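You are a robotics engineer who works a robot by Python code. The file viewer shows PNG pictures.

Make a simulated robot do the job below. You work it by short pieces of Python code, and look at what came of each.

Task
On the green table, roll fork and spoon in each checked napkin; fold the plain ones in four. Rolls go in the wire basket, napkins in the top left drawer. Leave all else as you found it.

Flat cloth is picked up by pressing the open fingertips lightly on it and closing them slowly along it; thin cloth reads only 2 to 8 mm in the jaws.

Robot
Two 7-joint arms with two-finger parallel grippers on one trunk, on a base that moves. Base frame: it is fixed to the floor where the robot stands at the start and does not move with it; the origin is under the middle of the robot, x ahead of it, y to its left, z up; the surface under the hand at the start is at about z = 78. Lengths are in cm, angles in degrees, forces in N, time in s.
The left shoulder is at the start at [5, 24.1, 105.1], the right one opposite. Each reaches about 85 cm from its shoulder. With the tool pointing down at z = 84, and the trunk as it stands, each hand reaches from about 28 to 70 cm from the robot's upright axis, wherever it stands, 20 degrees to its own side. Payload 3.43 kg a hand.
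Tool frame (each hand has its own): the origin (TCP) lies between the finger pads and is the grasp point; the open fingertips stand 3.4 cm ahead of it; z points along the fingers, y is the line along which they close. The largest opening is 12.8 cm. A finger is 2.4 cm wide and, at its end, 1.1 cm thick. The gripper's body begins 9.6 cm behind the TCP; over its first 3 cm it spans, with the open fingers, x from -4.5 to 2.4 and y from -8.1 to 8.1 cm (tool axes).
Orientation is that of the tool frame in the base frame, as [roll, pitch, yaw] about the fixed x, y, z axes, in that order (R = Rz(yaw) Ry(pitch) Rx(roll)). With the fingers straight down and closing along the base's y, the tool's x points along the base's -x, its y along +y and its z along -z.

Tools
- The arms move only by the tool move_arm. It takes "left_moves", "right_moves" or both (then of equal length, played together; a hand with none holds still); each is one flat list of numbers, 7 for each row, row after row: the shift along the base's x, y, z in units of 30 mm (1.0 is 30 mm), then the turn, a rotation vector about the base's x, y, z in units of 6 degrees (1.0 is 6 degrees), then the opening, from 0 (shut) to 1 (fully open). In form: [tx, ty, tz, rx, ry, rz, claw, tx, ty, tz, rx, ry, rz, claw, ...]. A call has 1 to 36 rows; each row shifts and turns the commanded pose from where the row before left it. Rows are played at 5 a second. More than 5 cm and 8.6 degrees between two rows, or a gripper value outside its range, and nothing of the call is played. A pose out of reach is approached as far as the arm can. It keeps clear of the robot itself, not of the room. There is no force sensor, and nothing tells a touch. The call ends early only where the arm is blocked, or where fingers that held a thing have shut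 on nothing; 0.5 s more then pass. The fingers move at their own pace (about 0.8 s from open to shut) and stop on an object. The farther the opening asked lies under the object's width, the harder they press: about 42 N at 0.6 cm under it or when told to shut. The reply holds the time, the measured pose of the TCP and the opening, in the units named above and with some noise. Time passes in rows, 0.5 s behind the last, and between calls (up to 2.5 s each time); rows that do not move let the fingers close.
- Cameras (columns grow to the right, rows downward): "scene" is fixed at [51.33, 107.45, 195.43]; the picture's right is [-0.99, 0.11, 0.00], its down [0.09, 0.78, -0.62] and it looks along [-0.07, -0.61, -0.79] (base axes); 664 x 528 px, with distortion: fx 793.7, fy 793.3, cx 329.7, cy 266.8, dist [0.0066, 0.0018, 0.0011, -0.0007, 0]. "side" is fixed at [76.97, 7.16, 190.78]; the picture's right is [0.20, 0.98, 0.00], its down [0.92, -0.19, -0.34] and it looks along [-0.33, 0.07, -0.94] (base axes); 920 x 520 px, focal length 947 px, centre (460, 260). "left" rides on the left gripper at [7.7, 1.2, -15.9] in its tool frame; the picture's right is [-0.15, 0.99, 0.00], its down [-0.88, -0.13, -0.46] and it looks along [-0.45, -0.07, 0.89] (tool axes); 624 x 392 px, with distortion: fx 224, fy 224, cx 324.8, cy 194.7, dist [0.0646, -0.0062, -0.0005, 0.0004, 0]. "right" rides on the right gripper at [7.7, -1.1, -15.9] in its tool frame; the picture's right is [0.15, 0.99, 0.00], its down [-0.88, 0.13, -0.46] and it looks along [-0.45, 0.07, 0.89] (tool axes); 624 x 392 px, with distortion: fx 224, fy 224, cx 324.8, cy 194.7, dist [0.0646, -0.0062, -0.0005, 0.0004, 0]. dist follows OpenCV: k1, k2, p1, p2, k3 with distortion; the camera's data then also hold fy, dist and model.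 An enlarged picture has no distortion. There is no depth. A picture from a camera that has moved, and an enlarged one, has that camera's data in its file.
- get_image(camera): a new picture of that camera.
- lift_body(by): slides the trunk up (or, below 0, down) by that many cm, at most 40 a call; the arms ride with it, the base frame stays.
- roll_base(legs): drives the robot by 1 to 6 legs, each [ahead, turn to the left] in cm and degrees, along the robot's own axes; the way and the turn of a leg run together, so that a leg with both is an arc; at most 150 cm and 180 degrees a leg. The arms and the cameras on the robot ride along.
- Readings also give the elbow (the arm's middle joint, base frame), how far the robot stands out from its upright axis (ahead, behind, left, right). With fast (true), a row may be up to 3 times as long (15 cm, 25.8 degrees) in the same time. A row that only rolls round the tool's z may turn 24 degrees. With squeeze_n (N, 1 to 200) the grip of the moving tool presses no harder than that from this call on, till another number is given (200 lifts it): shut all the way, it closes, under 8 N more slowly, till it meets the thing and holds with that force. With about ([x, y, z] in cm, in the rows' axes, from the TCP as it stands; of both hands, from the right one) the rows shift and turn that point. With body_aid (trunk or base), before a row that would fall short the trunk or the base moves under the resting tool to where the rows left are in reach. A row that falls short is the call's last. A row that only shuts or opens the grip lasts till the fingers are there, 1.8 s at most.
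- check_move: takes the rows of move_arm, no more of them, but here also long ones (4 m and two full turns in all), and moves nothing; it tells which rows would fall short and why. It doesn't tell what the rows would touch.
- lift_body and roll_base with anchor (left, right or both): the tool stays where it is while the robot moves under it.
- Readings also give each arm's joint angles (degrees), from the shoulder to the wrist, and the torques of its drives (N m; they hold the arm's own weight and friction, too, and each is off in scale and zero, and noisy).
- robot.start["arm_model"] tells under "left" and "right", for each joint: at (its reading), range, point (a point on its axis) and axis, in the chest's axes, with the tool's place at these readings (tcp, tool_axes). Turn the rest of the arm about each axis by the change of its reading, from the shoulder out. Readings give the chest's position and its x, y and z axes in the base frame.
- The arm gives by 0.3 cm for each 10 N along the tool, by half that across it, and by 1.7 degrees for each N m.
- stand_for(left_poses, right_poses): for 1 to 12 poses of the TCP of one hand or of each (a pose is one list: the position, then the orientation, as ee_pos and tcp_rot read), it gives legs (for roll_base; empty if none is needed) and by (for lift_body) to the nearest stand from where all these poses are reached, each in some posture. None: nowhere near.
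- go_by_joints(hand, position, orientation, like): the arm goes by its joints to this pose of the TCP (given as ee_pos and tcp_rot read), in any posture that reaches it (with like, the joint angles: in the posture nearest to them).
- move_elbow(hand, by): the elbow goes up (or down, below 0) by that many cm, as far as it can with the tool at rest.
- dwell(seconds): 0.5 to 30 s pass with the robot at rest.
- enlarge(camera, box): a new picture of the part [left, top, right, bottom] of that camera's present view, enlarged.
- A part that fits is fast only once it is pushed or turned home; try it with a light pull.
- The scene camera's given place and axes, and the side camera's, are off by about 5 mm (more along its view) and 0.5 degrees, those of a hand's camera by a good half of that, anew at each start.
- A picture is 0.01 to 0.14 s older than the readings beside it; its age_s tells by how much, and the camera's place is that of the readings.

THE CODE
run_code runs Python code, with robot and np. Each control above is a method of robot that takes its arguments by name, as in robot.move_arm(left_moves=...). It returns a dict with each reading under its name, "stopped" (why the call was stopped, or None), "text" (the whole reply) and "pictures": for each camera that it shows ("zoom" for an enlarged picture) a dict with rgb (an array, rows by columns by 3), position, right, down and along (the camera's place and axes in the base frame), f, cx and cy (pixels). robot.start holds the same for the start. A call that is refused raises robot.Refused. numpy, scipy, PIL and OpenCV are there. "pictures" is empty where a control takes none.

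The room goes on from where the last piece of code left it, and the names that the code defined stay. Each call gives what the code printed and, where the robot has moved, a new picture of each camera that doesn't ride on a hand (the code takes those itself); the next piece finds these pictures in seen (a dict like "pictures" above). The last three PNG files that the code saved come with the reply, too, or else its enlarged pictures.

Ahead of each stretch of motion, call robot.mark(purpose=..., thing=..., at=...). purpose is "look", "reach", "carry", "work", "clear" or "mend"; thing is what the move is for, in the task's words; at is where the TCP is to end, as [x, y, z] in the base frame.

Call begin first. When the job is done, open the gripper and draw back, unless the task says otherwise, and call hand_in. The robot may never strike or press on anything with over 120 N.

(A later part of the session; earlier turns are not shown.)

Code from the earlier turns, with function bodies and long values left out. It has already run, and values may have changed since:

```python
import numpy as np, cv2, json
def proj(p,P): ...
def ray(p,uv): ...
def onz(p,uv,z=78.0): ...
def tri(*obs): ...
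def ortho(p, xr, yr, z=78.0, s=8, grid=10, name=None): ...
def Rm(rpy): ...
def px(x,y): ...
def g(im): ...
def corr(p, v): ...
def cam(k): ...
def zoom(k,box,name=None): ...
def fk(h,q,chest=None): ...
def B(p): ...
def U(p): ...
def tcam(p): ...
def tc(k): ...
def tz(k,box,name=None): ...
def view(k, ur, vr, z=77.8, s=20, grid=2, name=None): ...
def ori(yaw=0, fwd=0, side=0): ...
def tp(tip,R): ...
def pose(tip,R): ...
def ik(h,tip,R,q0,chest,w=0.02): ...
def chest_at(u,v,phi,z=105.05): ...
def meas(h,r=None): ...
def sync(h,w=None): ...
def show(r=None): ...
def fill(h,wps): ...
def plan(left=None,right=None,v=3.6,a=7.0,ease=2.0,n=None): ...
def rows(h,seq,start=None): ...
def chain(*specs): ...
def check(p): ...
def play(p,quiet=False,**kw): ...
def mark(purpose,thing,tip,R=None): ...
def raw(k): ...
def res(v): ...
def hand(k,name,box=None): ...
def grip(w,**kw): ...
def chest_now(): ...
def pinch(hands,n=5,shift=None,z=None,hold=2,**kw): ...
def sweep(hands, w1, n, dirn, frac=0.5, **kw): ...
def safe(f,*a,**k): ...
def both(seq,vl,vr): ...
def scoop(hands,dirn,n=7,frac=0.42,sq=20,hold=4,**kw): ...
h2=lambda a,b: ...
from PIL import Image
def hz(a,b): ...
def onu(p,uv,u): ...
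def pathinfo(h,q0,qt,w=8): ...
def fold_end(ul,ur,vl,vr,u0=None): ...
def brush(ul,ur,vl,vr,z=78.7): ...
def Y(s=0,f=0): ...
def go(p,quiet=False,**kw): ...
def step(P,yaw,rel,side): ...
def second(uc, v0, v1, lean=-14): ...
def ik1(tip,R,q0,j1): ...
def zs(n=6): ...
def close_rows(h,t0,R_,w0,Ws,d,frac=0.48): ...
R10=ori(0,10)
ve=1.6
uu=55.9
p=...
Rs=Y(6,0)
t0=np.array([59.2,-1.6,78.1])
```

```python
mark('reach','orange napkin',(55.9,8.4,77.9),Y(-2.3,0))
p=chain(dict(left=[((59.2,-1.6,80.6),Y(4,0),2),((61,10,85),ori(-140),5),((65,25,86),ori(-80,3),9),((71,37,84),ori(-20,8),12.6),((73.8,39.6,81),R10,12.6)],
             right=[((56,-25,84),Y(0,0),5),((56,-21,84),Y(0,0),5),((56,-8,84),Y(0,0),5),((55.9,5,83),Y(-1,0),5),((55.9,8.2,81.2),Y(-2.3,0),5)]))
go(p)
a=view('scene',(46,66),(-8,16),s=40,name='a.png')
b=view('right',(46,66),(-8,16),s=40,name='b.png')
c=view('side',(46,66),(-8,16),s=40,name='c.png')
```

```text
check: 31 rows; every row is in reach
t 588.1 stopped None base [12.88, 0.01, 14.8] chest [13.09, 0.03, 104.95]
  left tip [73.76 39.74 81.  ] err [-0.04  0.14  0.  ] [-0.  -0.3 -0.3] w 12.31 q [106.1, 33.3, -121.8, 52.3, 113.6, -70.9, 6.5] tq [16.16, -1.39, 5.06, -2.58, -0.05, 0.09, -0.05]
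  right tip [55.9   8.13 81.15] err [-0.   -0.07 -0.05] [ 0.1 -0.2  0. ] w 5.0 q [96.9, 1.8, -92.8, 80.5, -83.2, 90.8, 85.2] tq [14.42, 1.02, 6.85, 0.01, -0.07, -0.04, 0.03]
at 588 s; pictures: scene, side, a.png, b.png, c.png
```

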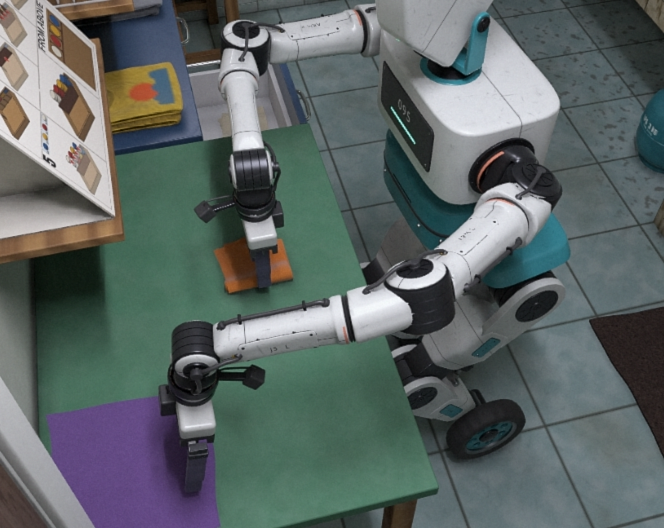

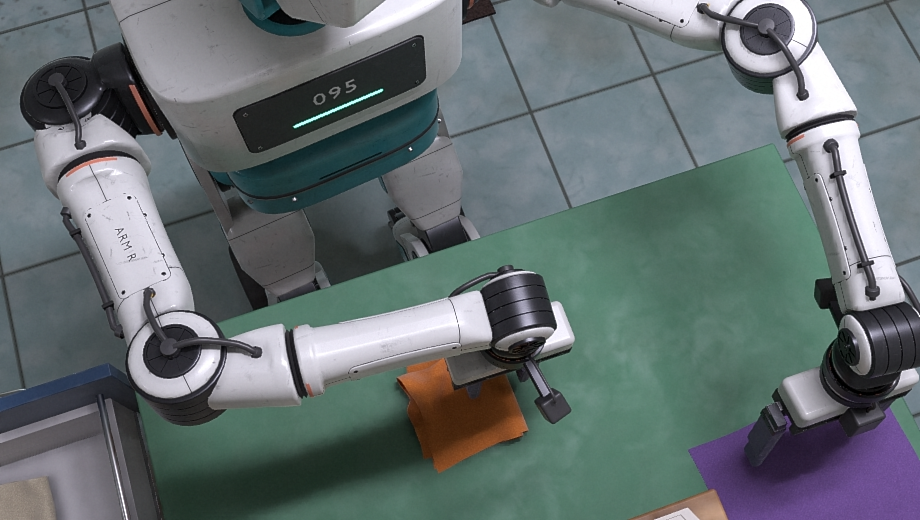

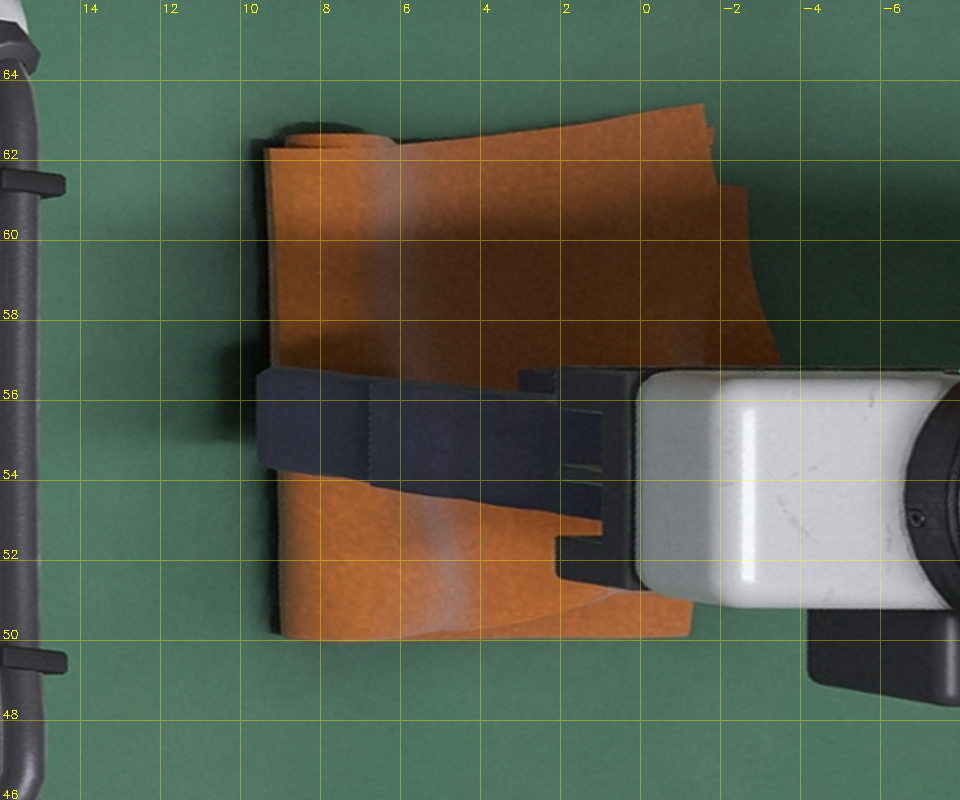

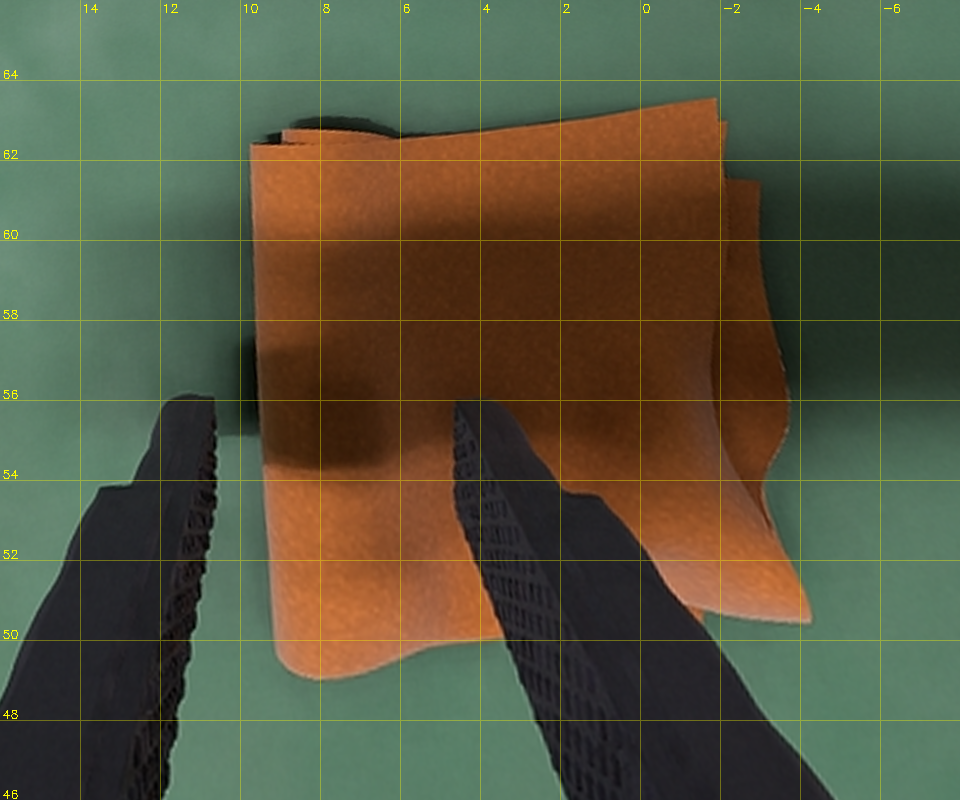

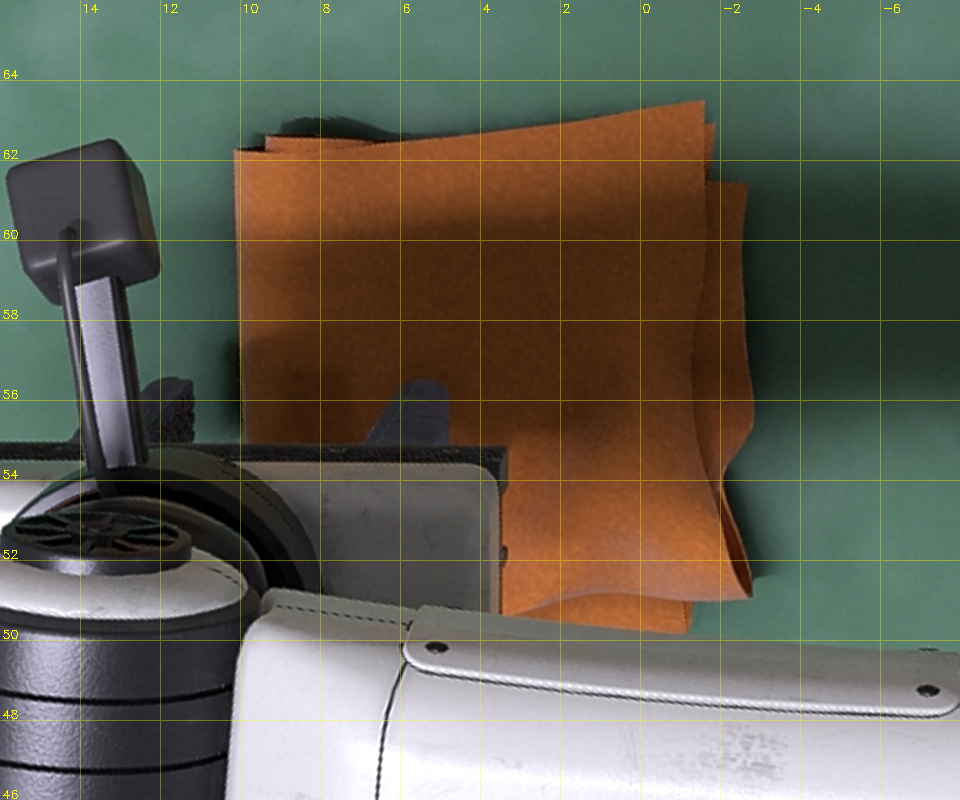

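```python
Rs=Y(-2.3,0); t0=np.array([55.9,7.75,77.9])
go(chain(dict(right=[((55.9,7.75,78.9),Rs,5.0)],v=2.0),dict(right=[(t0,Rs,5.0)],n=3)),quiet=True)
p=close_rows('right',t0,Rs,5.0,[4.5,4.0,3.5,3.0,2.6,2.1,1.7,1.3,0,0,0,0],(0,-1,0))
for i,s in enumerate(p['right']):
    if i>=9: s[0]=s[0]+np.array([0,0.15,0.2])
play(p,squeeze_n=60)
c=hand('right','a.png',[240,70,440,220])
Image.fromarray(tz('scene',[200,220,310,310])['rgb']).resize((1100,900),Image.LANCZOS).save('b.png')
```

```text
check: 7 rows; every row is in reach
t 592.1 stopped None base [12.88, 0.01, 14.8] chest [13.07, 0.04, 104.95]
  left tip [73.75 39.74 81.04] err [-0.05  0.14  0.04] [-0.  -0.3 -0.4] w 12.31 q [106.2, 33.4, -121.8, 52.3, 113.6, -70.9, 6.4] tq [16.29, -1.54, 5.03, -2.4, -0.07, 0.19, -0.02]
  right tip [55.87  5.73 78.28] err [-0.03  0.23  0.18] [ 0.3 -0.1  0.1] w 0.86 q [94.5, 6.5, -94.9, 86.0, -85.5, 87.9, 85.8] tq [12.56, 1.25, 4.48, -0.01, 0.05, 0.86, 0.0]
at 592 s; pictures: scene, side, a.png, b.png
```

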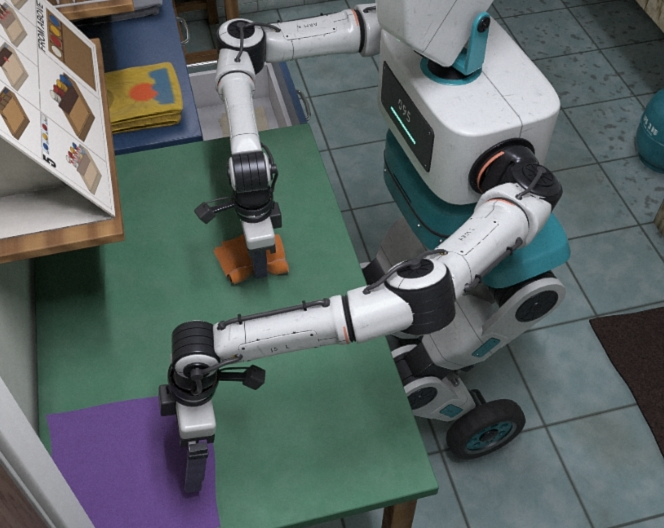

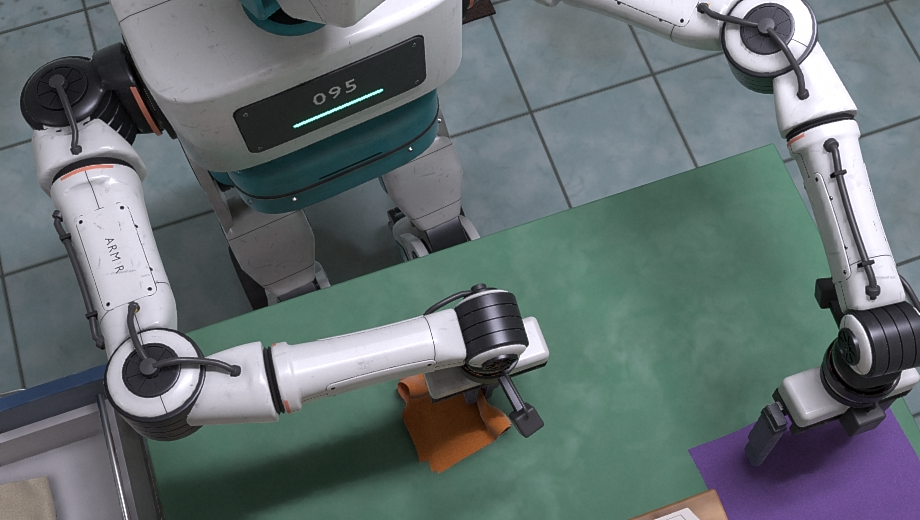

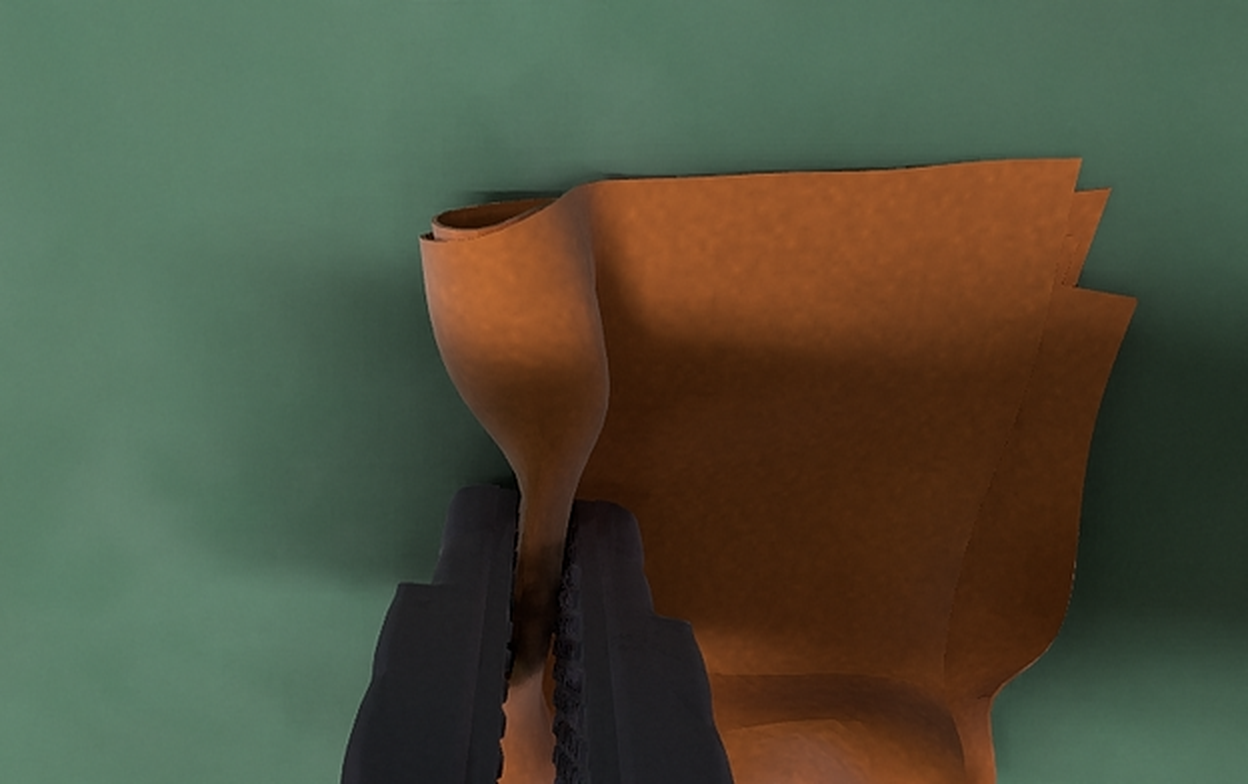

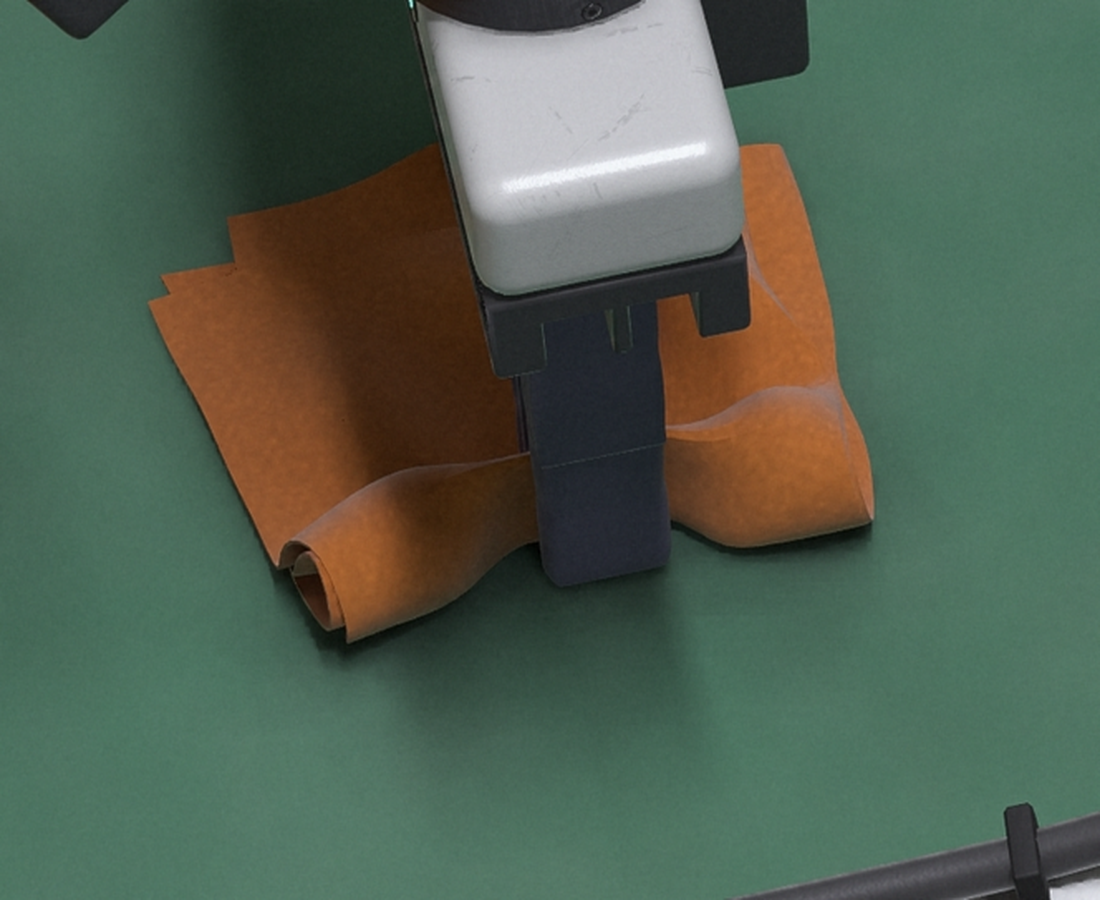

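```python
mark('carry','orange napkin',(48.6,-52.5,57.2),Y(0,0))
go(chain(dict(right=[((55.9,5.2,80.6),Y(0,0),0),((55.8,3.4,84.2),Y(0,0),0),((55.6,0.6,87.3),Y(0,0),0),((55.2,-3,90.3),Y(0,0),0)],v=1.3)),squeeze_n=60)
c=hand('right','a.png',[240,70,440,220])
def vplane(v,ur,zr,box,name,k='scene',s=40):
    us=np.arange(ur[1],ur[0],-1/s); zs_=np.arange(zr[1],zr[0],-1/s); UU,ZZ=np.meshgrid(us,zs_)
    P=np.stack([UU,np.full_like(UU,v),ZZ],-1); c_=proj(tc(k),P[[0,0,-1,-1],[0,-1,0,-1]])
    ps=tz(k,[int(c_[:,0].min())-2,max(0,int(c_[:,1].min())-2),int(c_[:,0].max())+3,int(c_[:,1].max())+3])
    uv=proj(ps,P).astype(np.float32); im=cv2.remap(ps['rgb'],uv[...,0],uv[...,1],cv2.INTER_CUBIC).copy()
    for z in range(int(zr[0])+2,int(zr[1]),2): r_=int((zr[1]-z)*s); cv2.line(im,(0,r_),(20,r_),(255,255,0),1); cv2.putText(im,str(z),(22,r_+4),0,0.5,(255,255,0),1)
    for u in range(int(ur[0])+2,int(ur[1]),2): cv2.putText(im,str(u),(int((ur[1]-u)*s),14),0,0.5,(255,255,0),1)
    Image.fromarray(im).save(name)
vplane(-3,(44,66),(76,96),None,'b.png')
Image.fromarray(tz('side',[350,340,510,460])['rgb']).save('c.png')
```

```text
check: 14 rows; every row is in reach
t 595.2 stopped None base [12.88, 0.01, 14.8] chest [13.1, 0.03, 104.95]
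  left tip [73.76 39.74 81.04] err [-0.04  0.14  0.04] [-0.  -0.3 -0.4] w 12.31 q [106.2, 33.4, -121.8, 52.3, 113.6, -70.9, 6.4] tq [15.97, -1.82, 4.75, -2.54, -0.06, 0.17, 0.02]
  right tip [55.21 -2.98 90.32] err [0.01 0.02 0.02] [ 0.1 -0.2  0.1] w 0.29 q [104.8, 23.4, -85.3, 98.9, -75.0, 98.0, 83.7] tq [13.6, -0.27, 6.61, -1.3, 0.01, 0.08, -0.04]
at 596 s; pictures: scene, side, a.png, b.png, c.png
```

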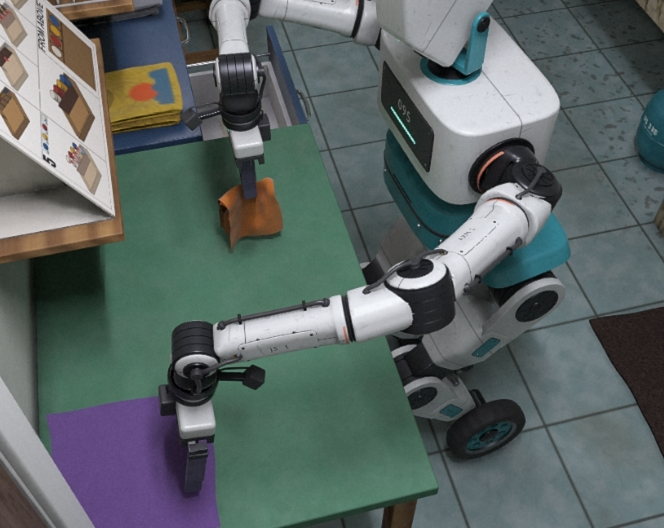

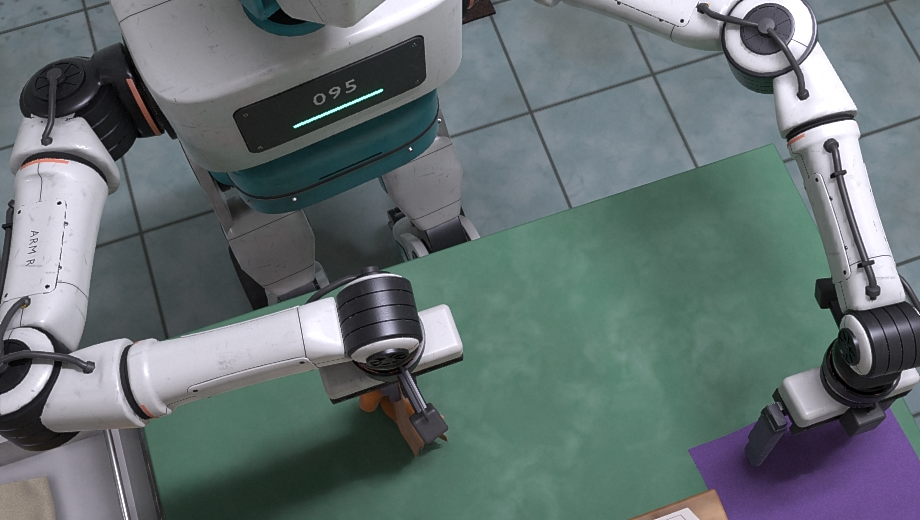

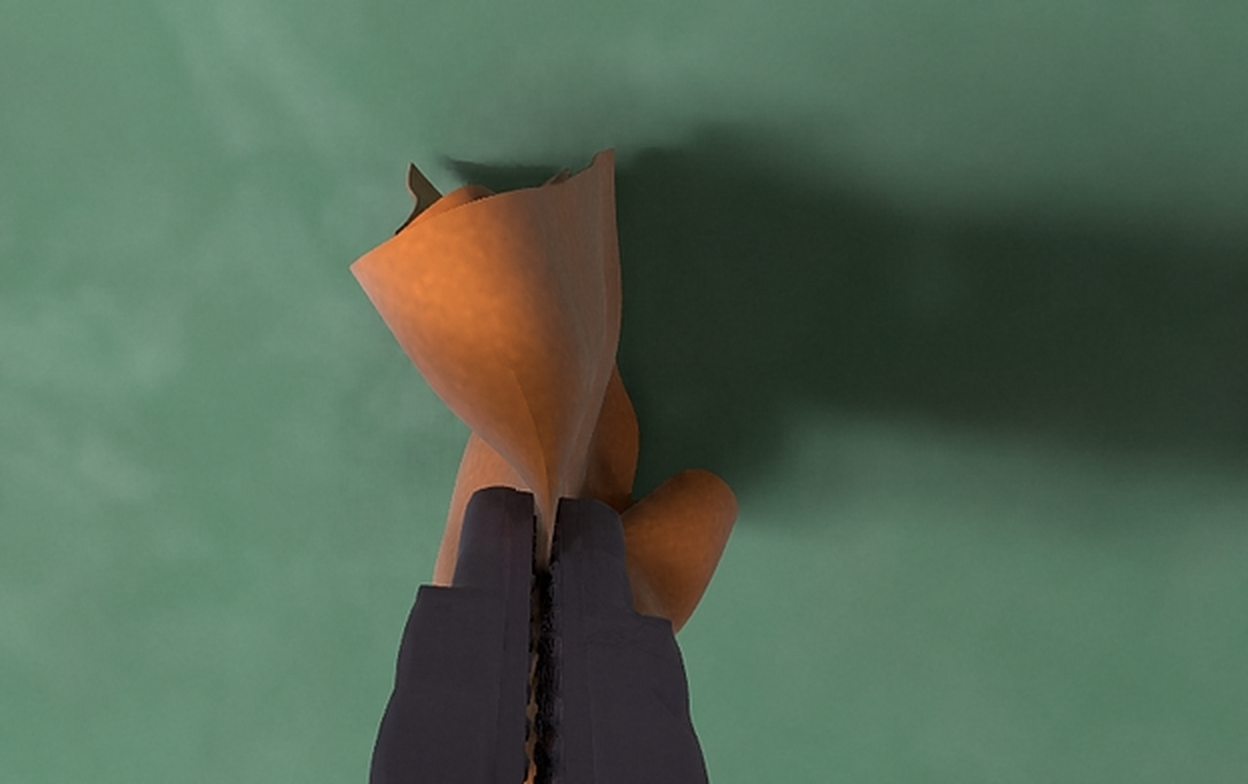

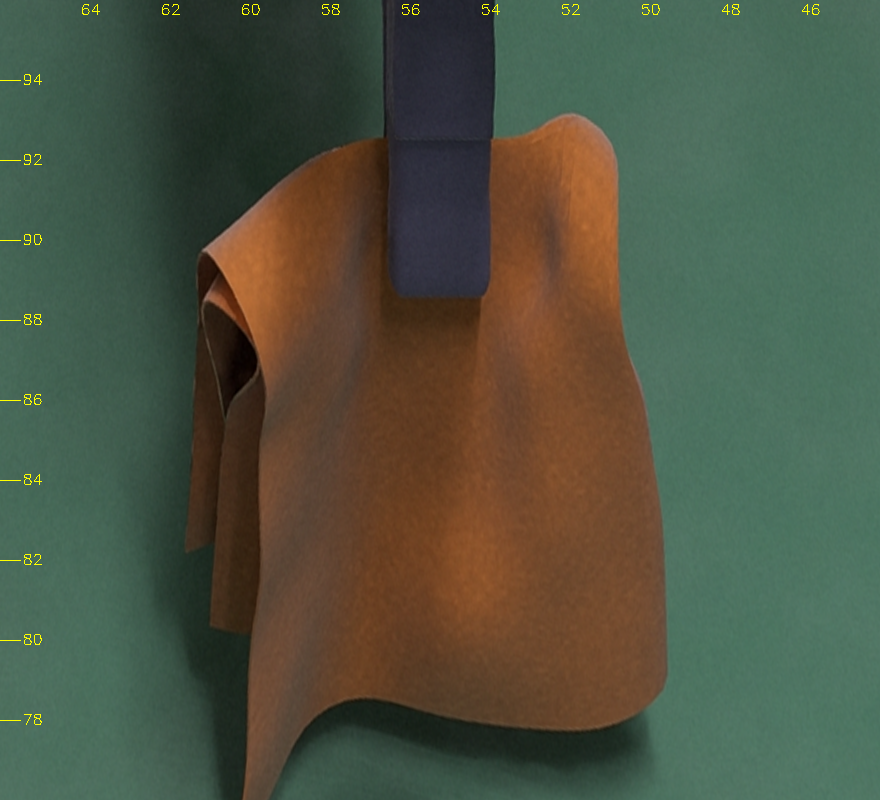

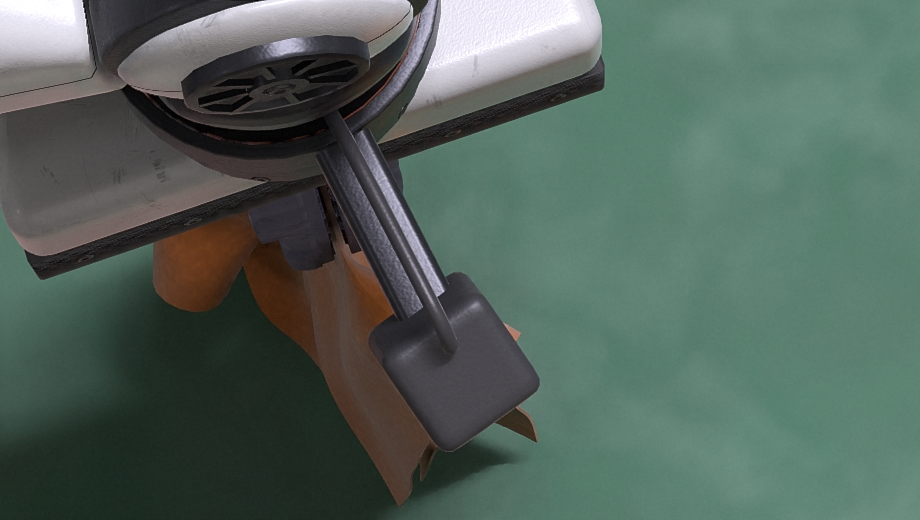

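```python
mark('carry','orange napkin',(48.6,-55,58.4),Y(0,0))
p=chain(dict(right=[((54,-15,91),Y(0,0),0),((52.5,-35,91),Y(0,0),0),((50,-50,88.8),Y(-2,0),0),((48.7,-62,83),Y(-5,0),0),((48.6,-65.6,76),Y(-6,0),0),((48.6,-66.0,69.6),Y(-6,0),0)],v=2.6))
go(p)
c=hand('right','a.png',[200,40,480,230])
Image.fromarray(tz('scene',[180,30,300,140])['rgb']).resize((1100,1000),Image.LANCZOS).save('b.png')
```

```text
check: 31 rows; every row is in reach
t 602.8 stopped None base [12.88, 0.01, 14.8] chest [13.1, 0.02, 105.06]
  left tip [73.75 39.73 81.01] err [-0.05  0.13  0.01] [-0.  -0.3 -0.4] w 12.31 q [106.1, 33.4, -121.9, 52.4, 113.6, -70.7, 6.4] tq [15.85, -1.93, 5.11, -2.8, -0.09, 0.16, -0.01]
  right tip [ 48.56 -66.01  69.57] err [-0.04 -0.01 -0.03] [ 0.3 -0.1  0.3] w 0.29 q [93.3, 101.1, -108.3, 84.2, -94.9, 73.9, -9.0] tq [3.14, -0.93, 6.81, 0.4, -0.16, -0.04, 0.03]
at 603 s; pictures: scene, side, a.png, b.png
```

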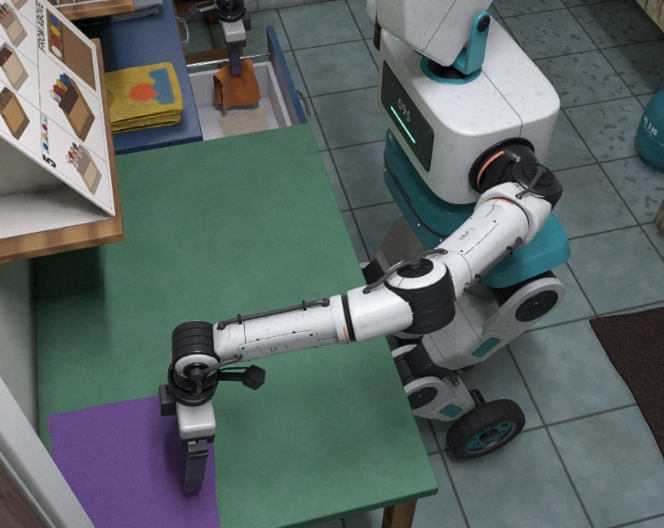

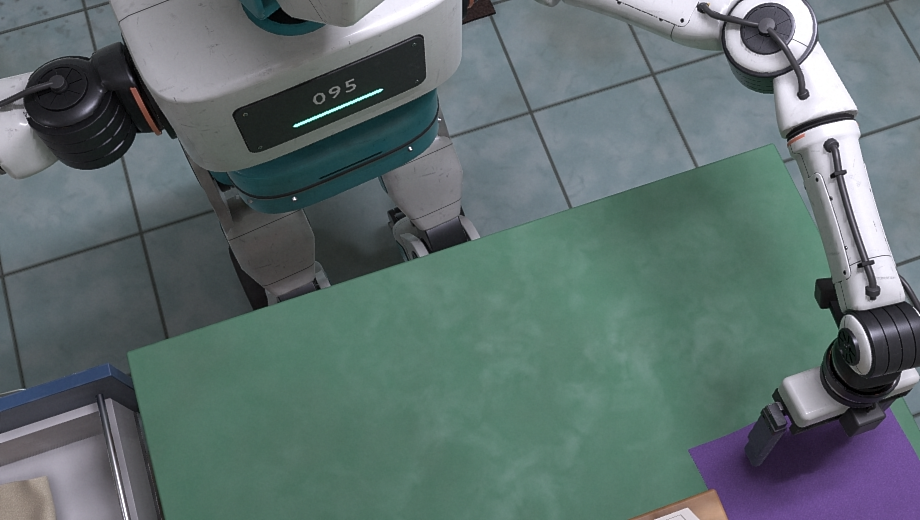

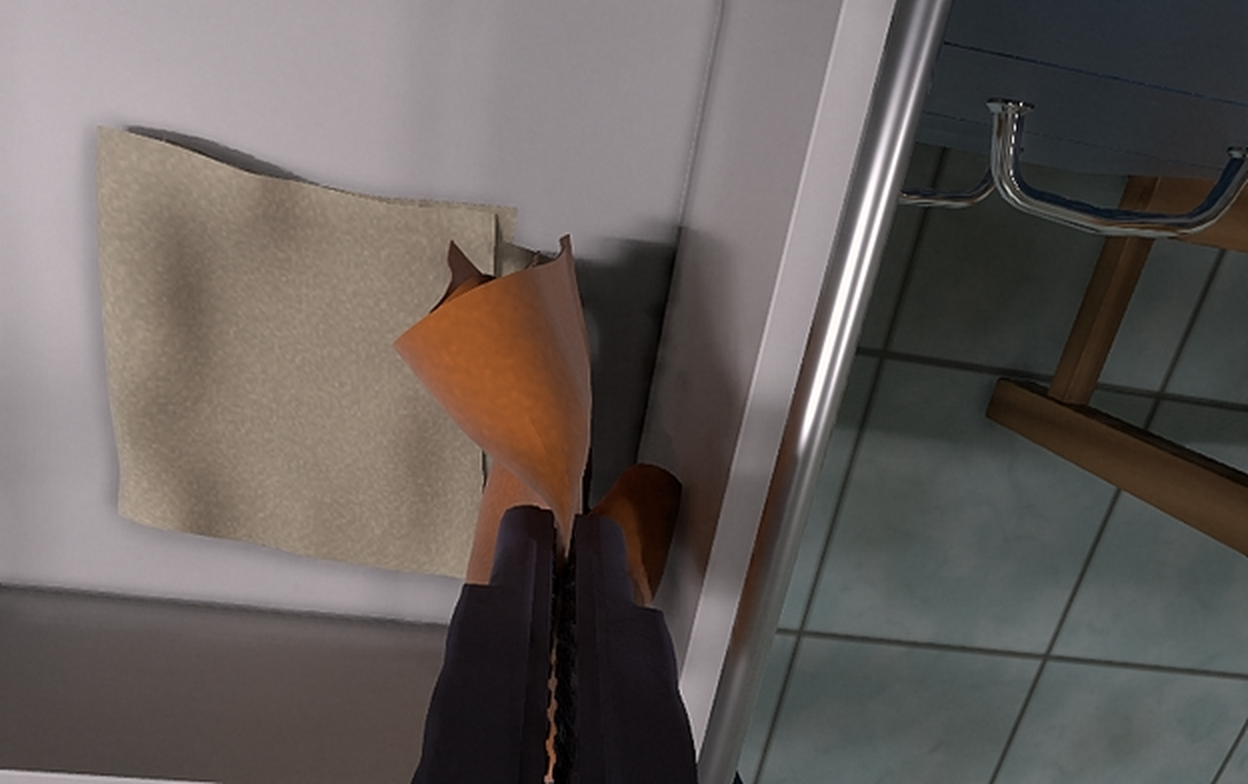

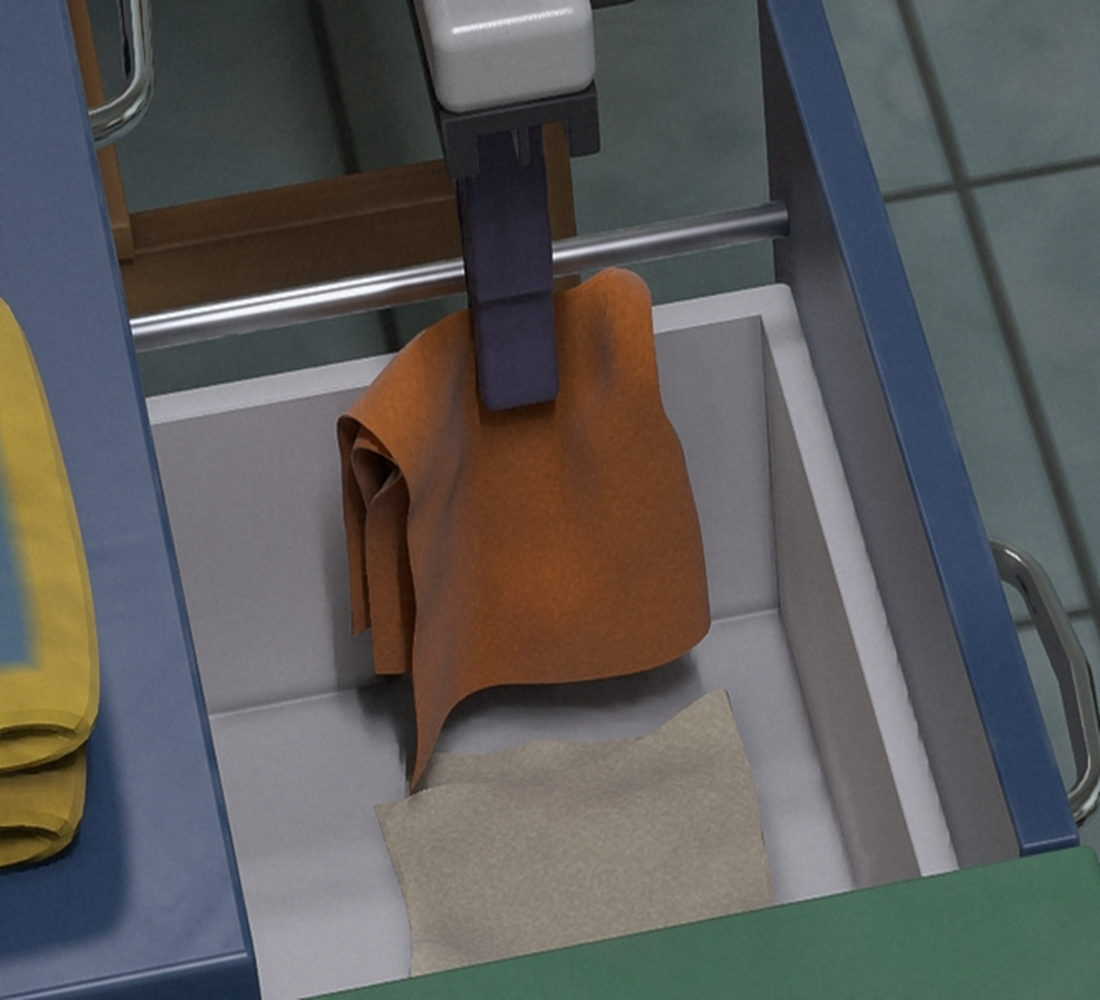

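```python
show()
hand('right',None,'r.png') if False else None
```

```text
t 602.8 stopped None base [12.88, 0.01, 14.8] chest [13.1, 0.02, 105.06]
  left tip [73.75 39.73 81.01] err [-0.05  0.13  0.01] [-0.  -0.3 -0.4] w 12.31 q [106.1, 33.4, -121.9, 52.4, 113.6, -70.7, 6.4] tq [15.85, -1.93, 5.11, -2.8, -0.09, 0.16, -0.01]
  right tip [ 48.56 -66.01  69.57] err [-0.04 -0.01 -0.03] [ 0.3 -0.1  0.3] w 0.29 q [93.3, 101.1, -108.3, 84.2, -94.9, 73.9, -9.0] tq [3.14, -0.93, 6.81, 0.4, -0.16, -0.04, 0.03]
at 603 s; pictures: none, as the robot has not moved
```

```python
tz('scene',[190,60,290,145],'a.png')
hand('right','b.png')
p=tc('scene'); Image.fromarray(p['rgb']).resize((1328,1056),Image.LANCZOS).save('c.png')
```

```text
at 603 s; pictures: a.png, b.png, c.png
```

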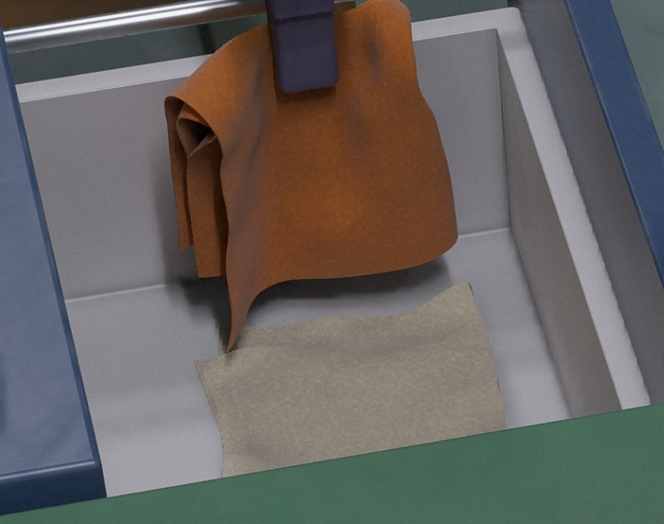

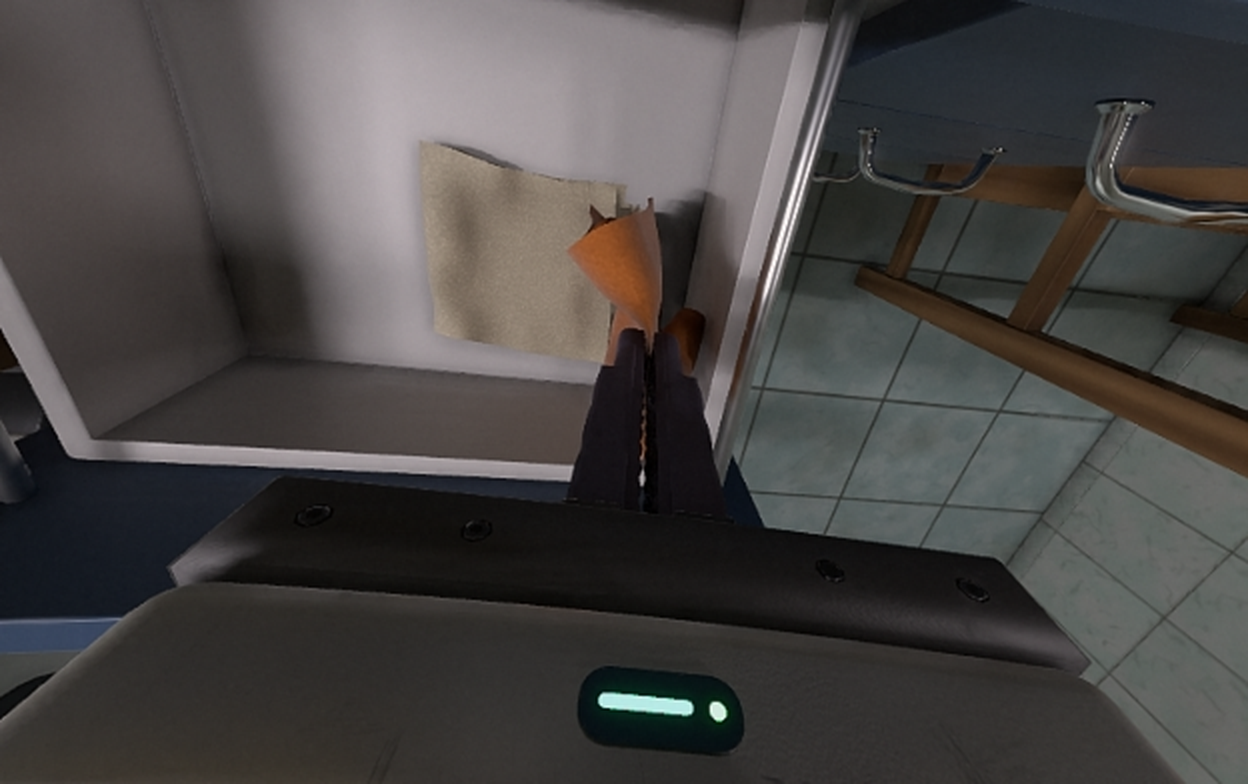

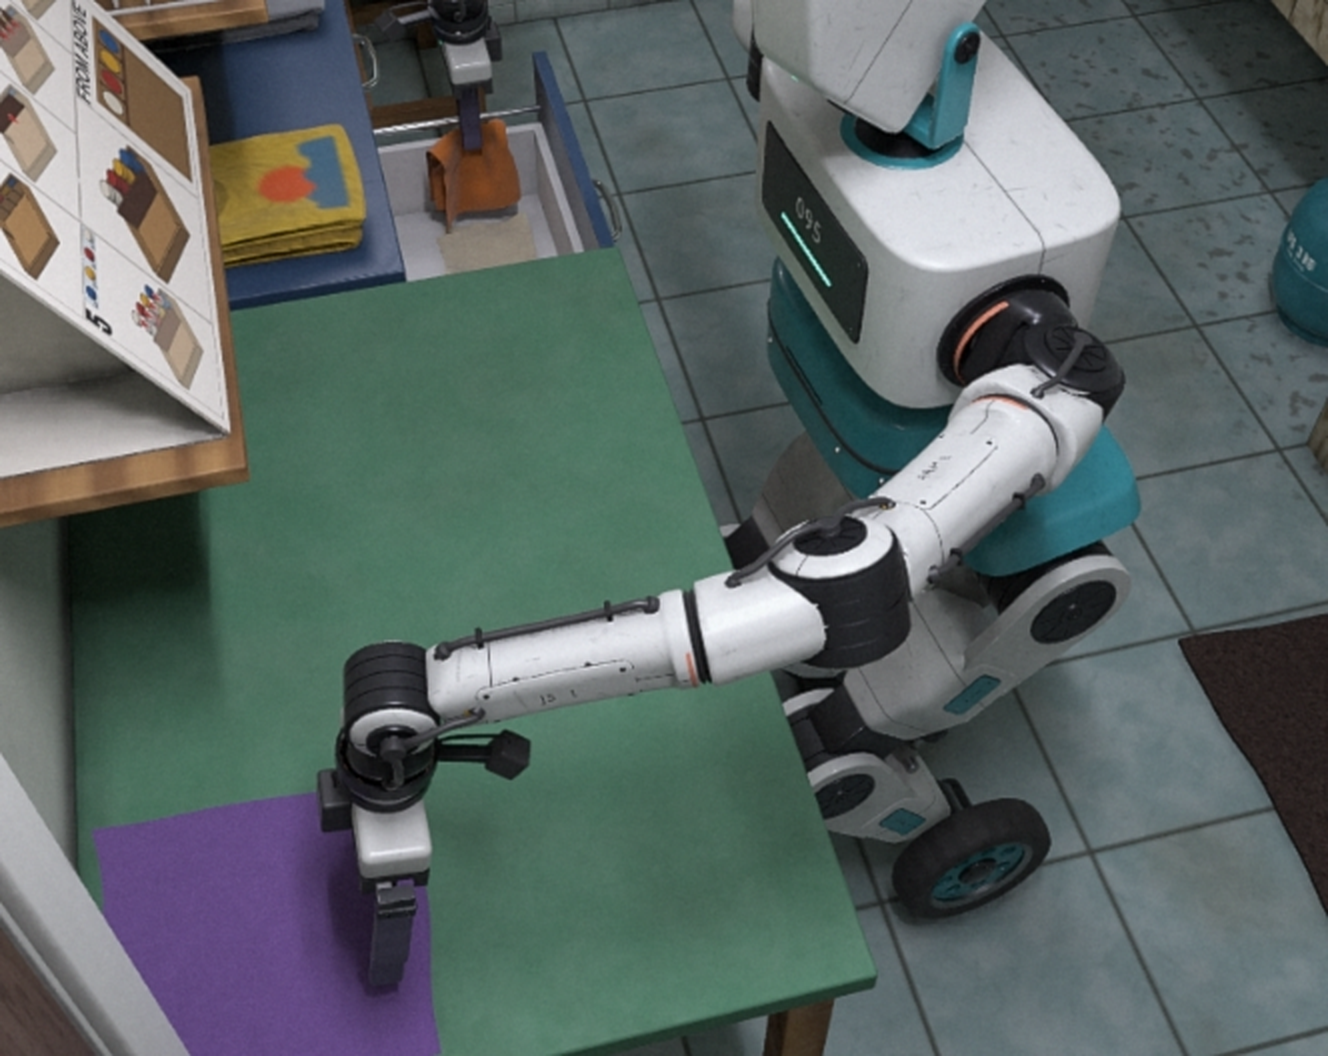

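```python
mark('carry','orange napkin',(48.6,-54.0,58.4),Y(-4,0))
p=chain(dict(right=[((48.6,-64.9,67.4),Y(-6,0),0),((48.6,-61.4,66.0),Y(-6,0),0),((48.6,-58.2,63.0),Y(-5,0),0)],v=1.1))
go(p,squeeze_n=60)
tz('scene',[190,60,290,145],'a.png')
hand('right','b.png')
```

```text
check: 12 rows; every row is in reach
t 606.1 stopped None base [12.88, 0.01, 14.8] chest [13.1, 0.02, 105.06]
  left tip [73.76 39.73 81.02] err [-0.04  0.13  0.02] [-0.  -0.3 -0.4] w 12.31 q [106.1, 33.4, -121.9, 52.4, 113.6, -70.7, 6.4] tq [15.5, -1.61, 4.87, -2.74, -0.08, 0.16, -0.03]
  right tip [ 48.51 -58.24  63.  ] err [-0.09 -0.04  0.  ] [ 0.1 -0.3  0.2] w 0.29 q [86.0, 97.7, -114.8, 95.3, -97.9, 61.5, 7.4] tq [3.75, 0.62, 6.14, 0.44, -0.11, -0.05, -0.03]
at 606 s; pictures: scene, side, a.png, b.png
```

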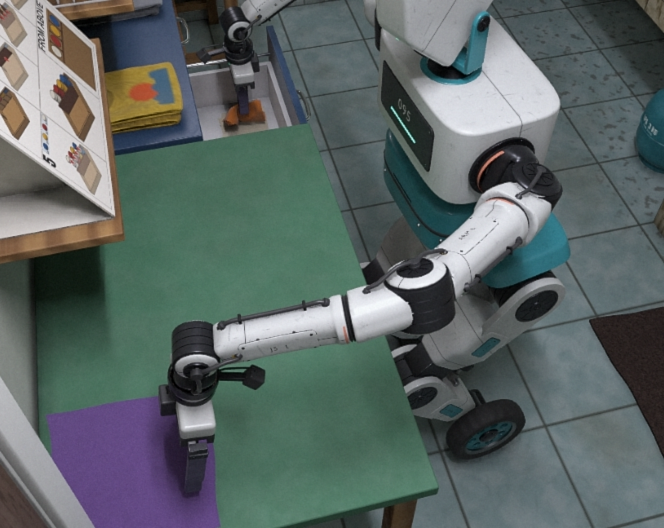

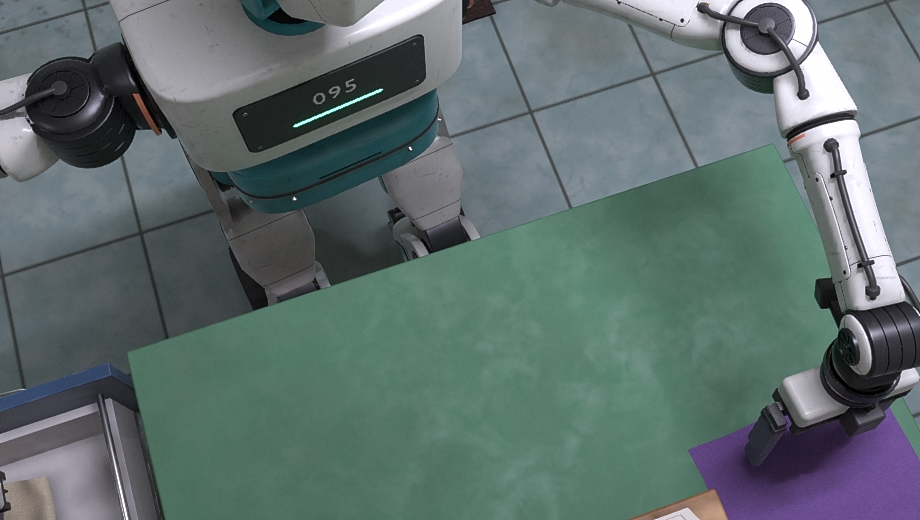

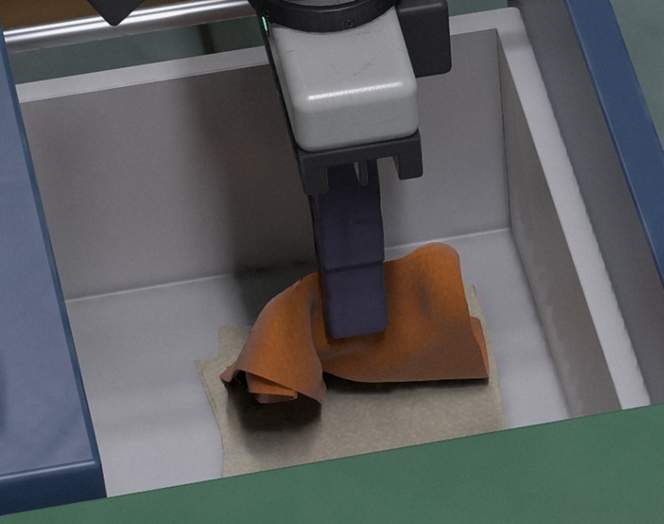

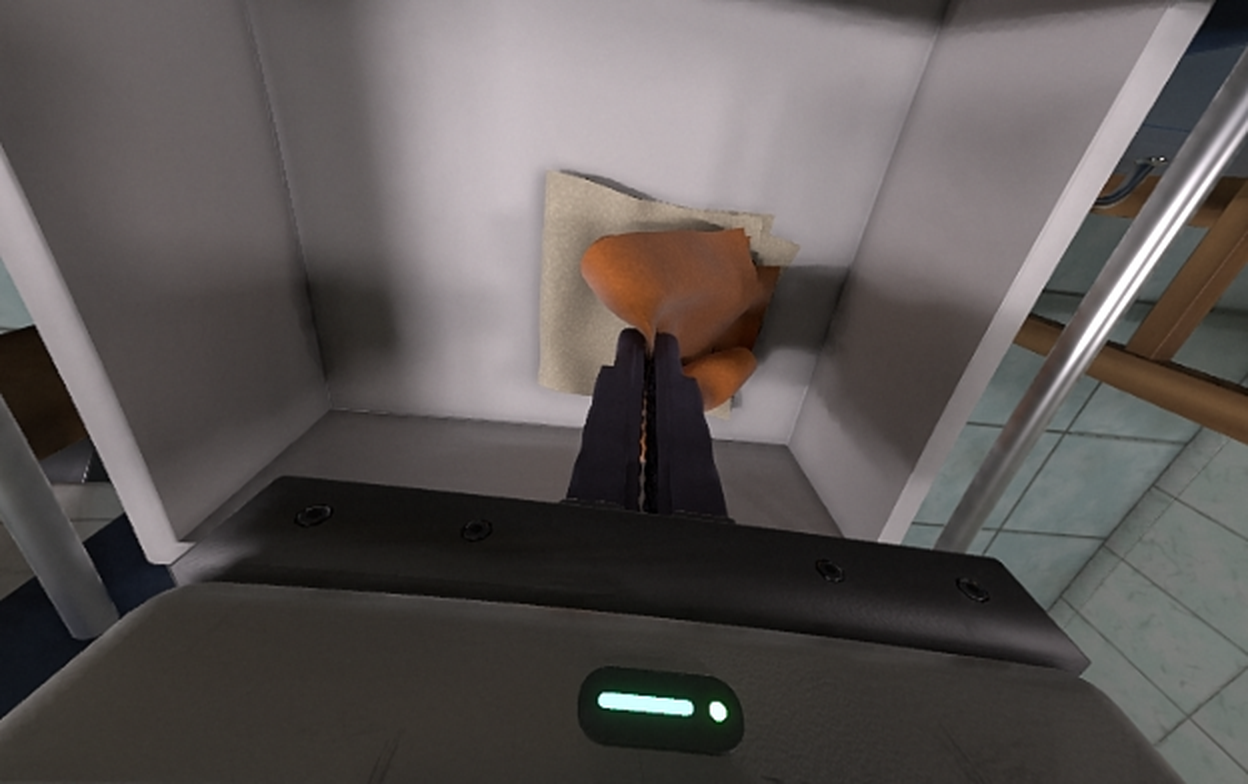

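```python
hand('right','b.png',[250,70,430,220]); tz('scene',[215,90,275,138],'a.png')
```

```text
at 606 s; pictures: b.png, a.png
```

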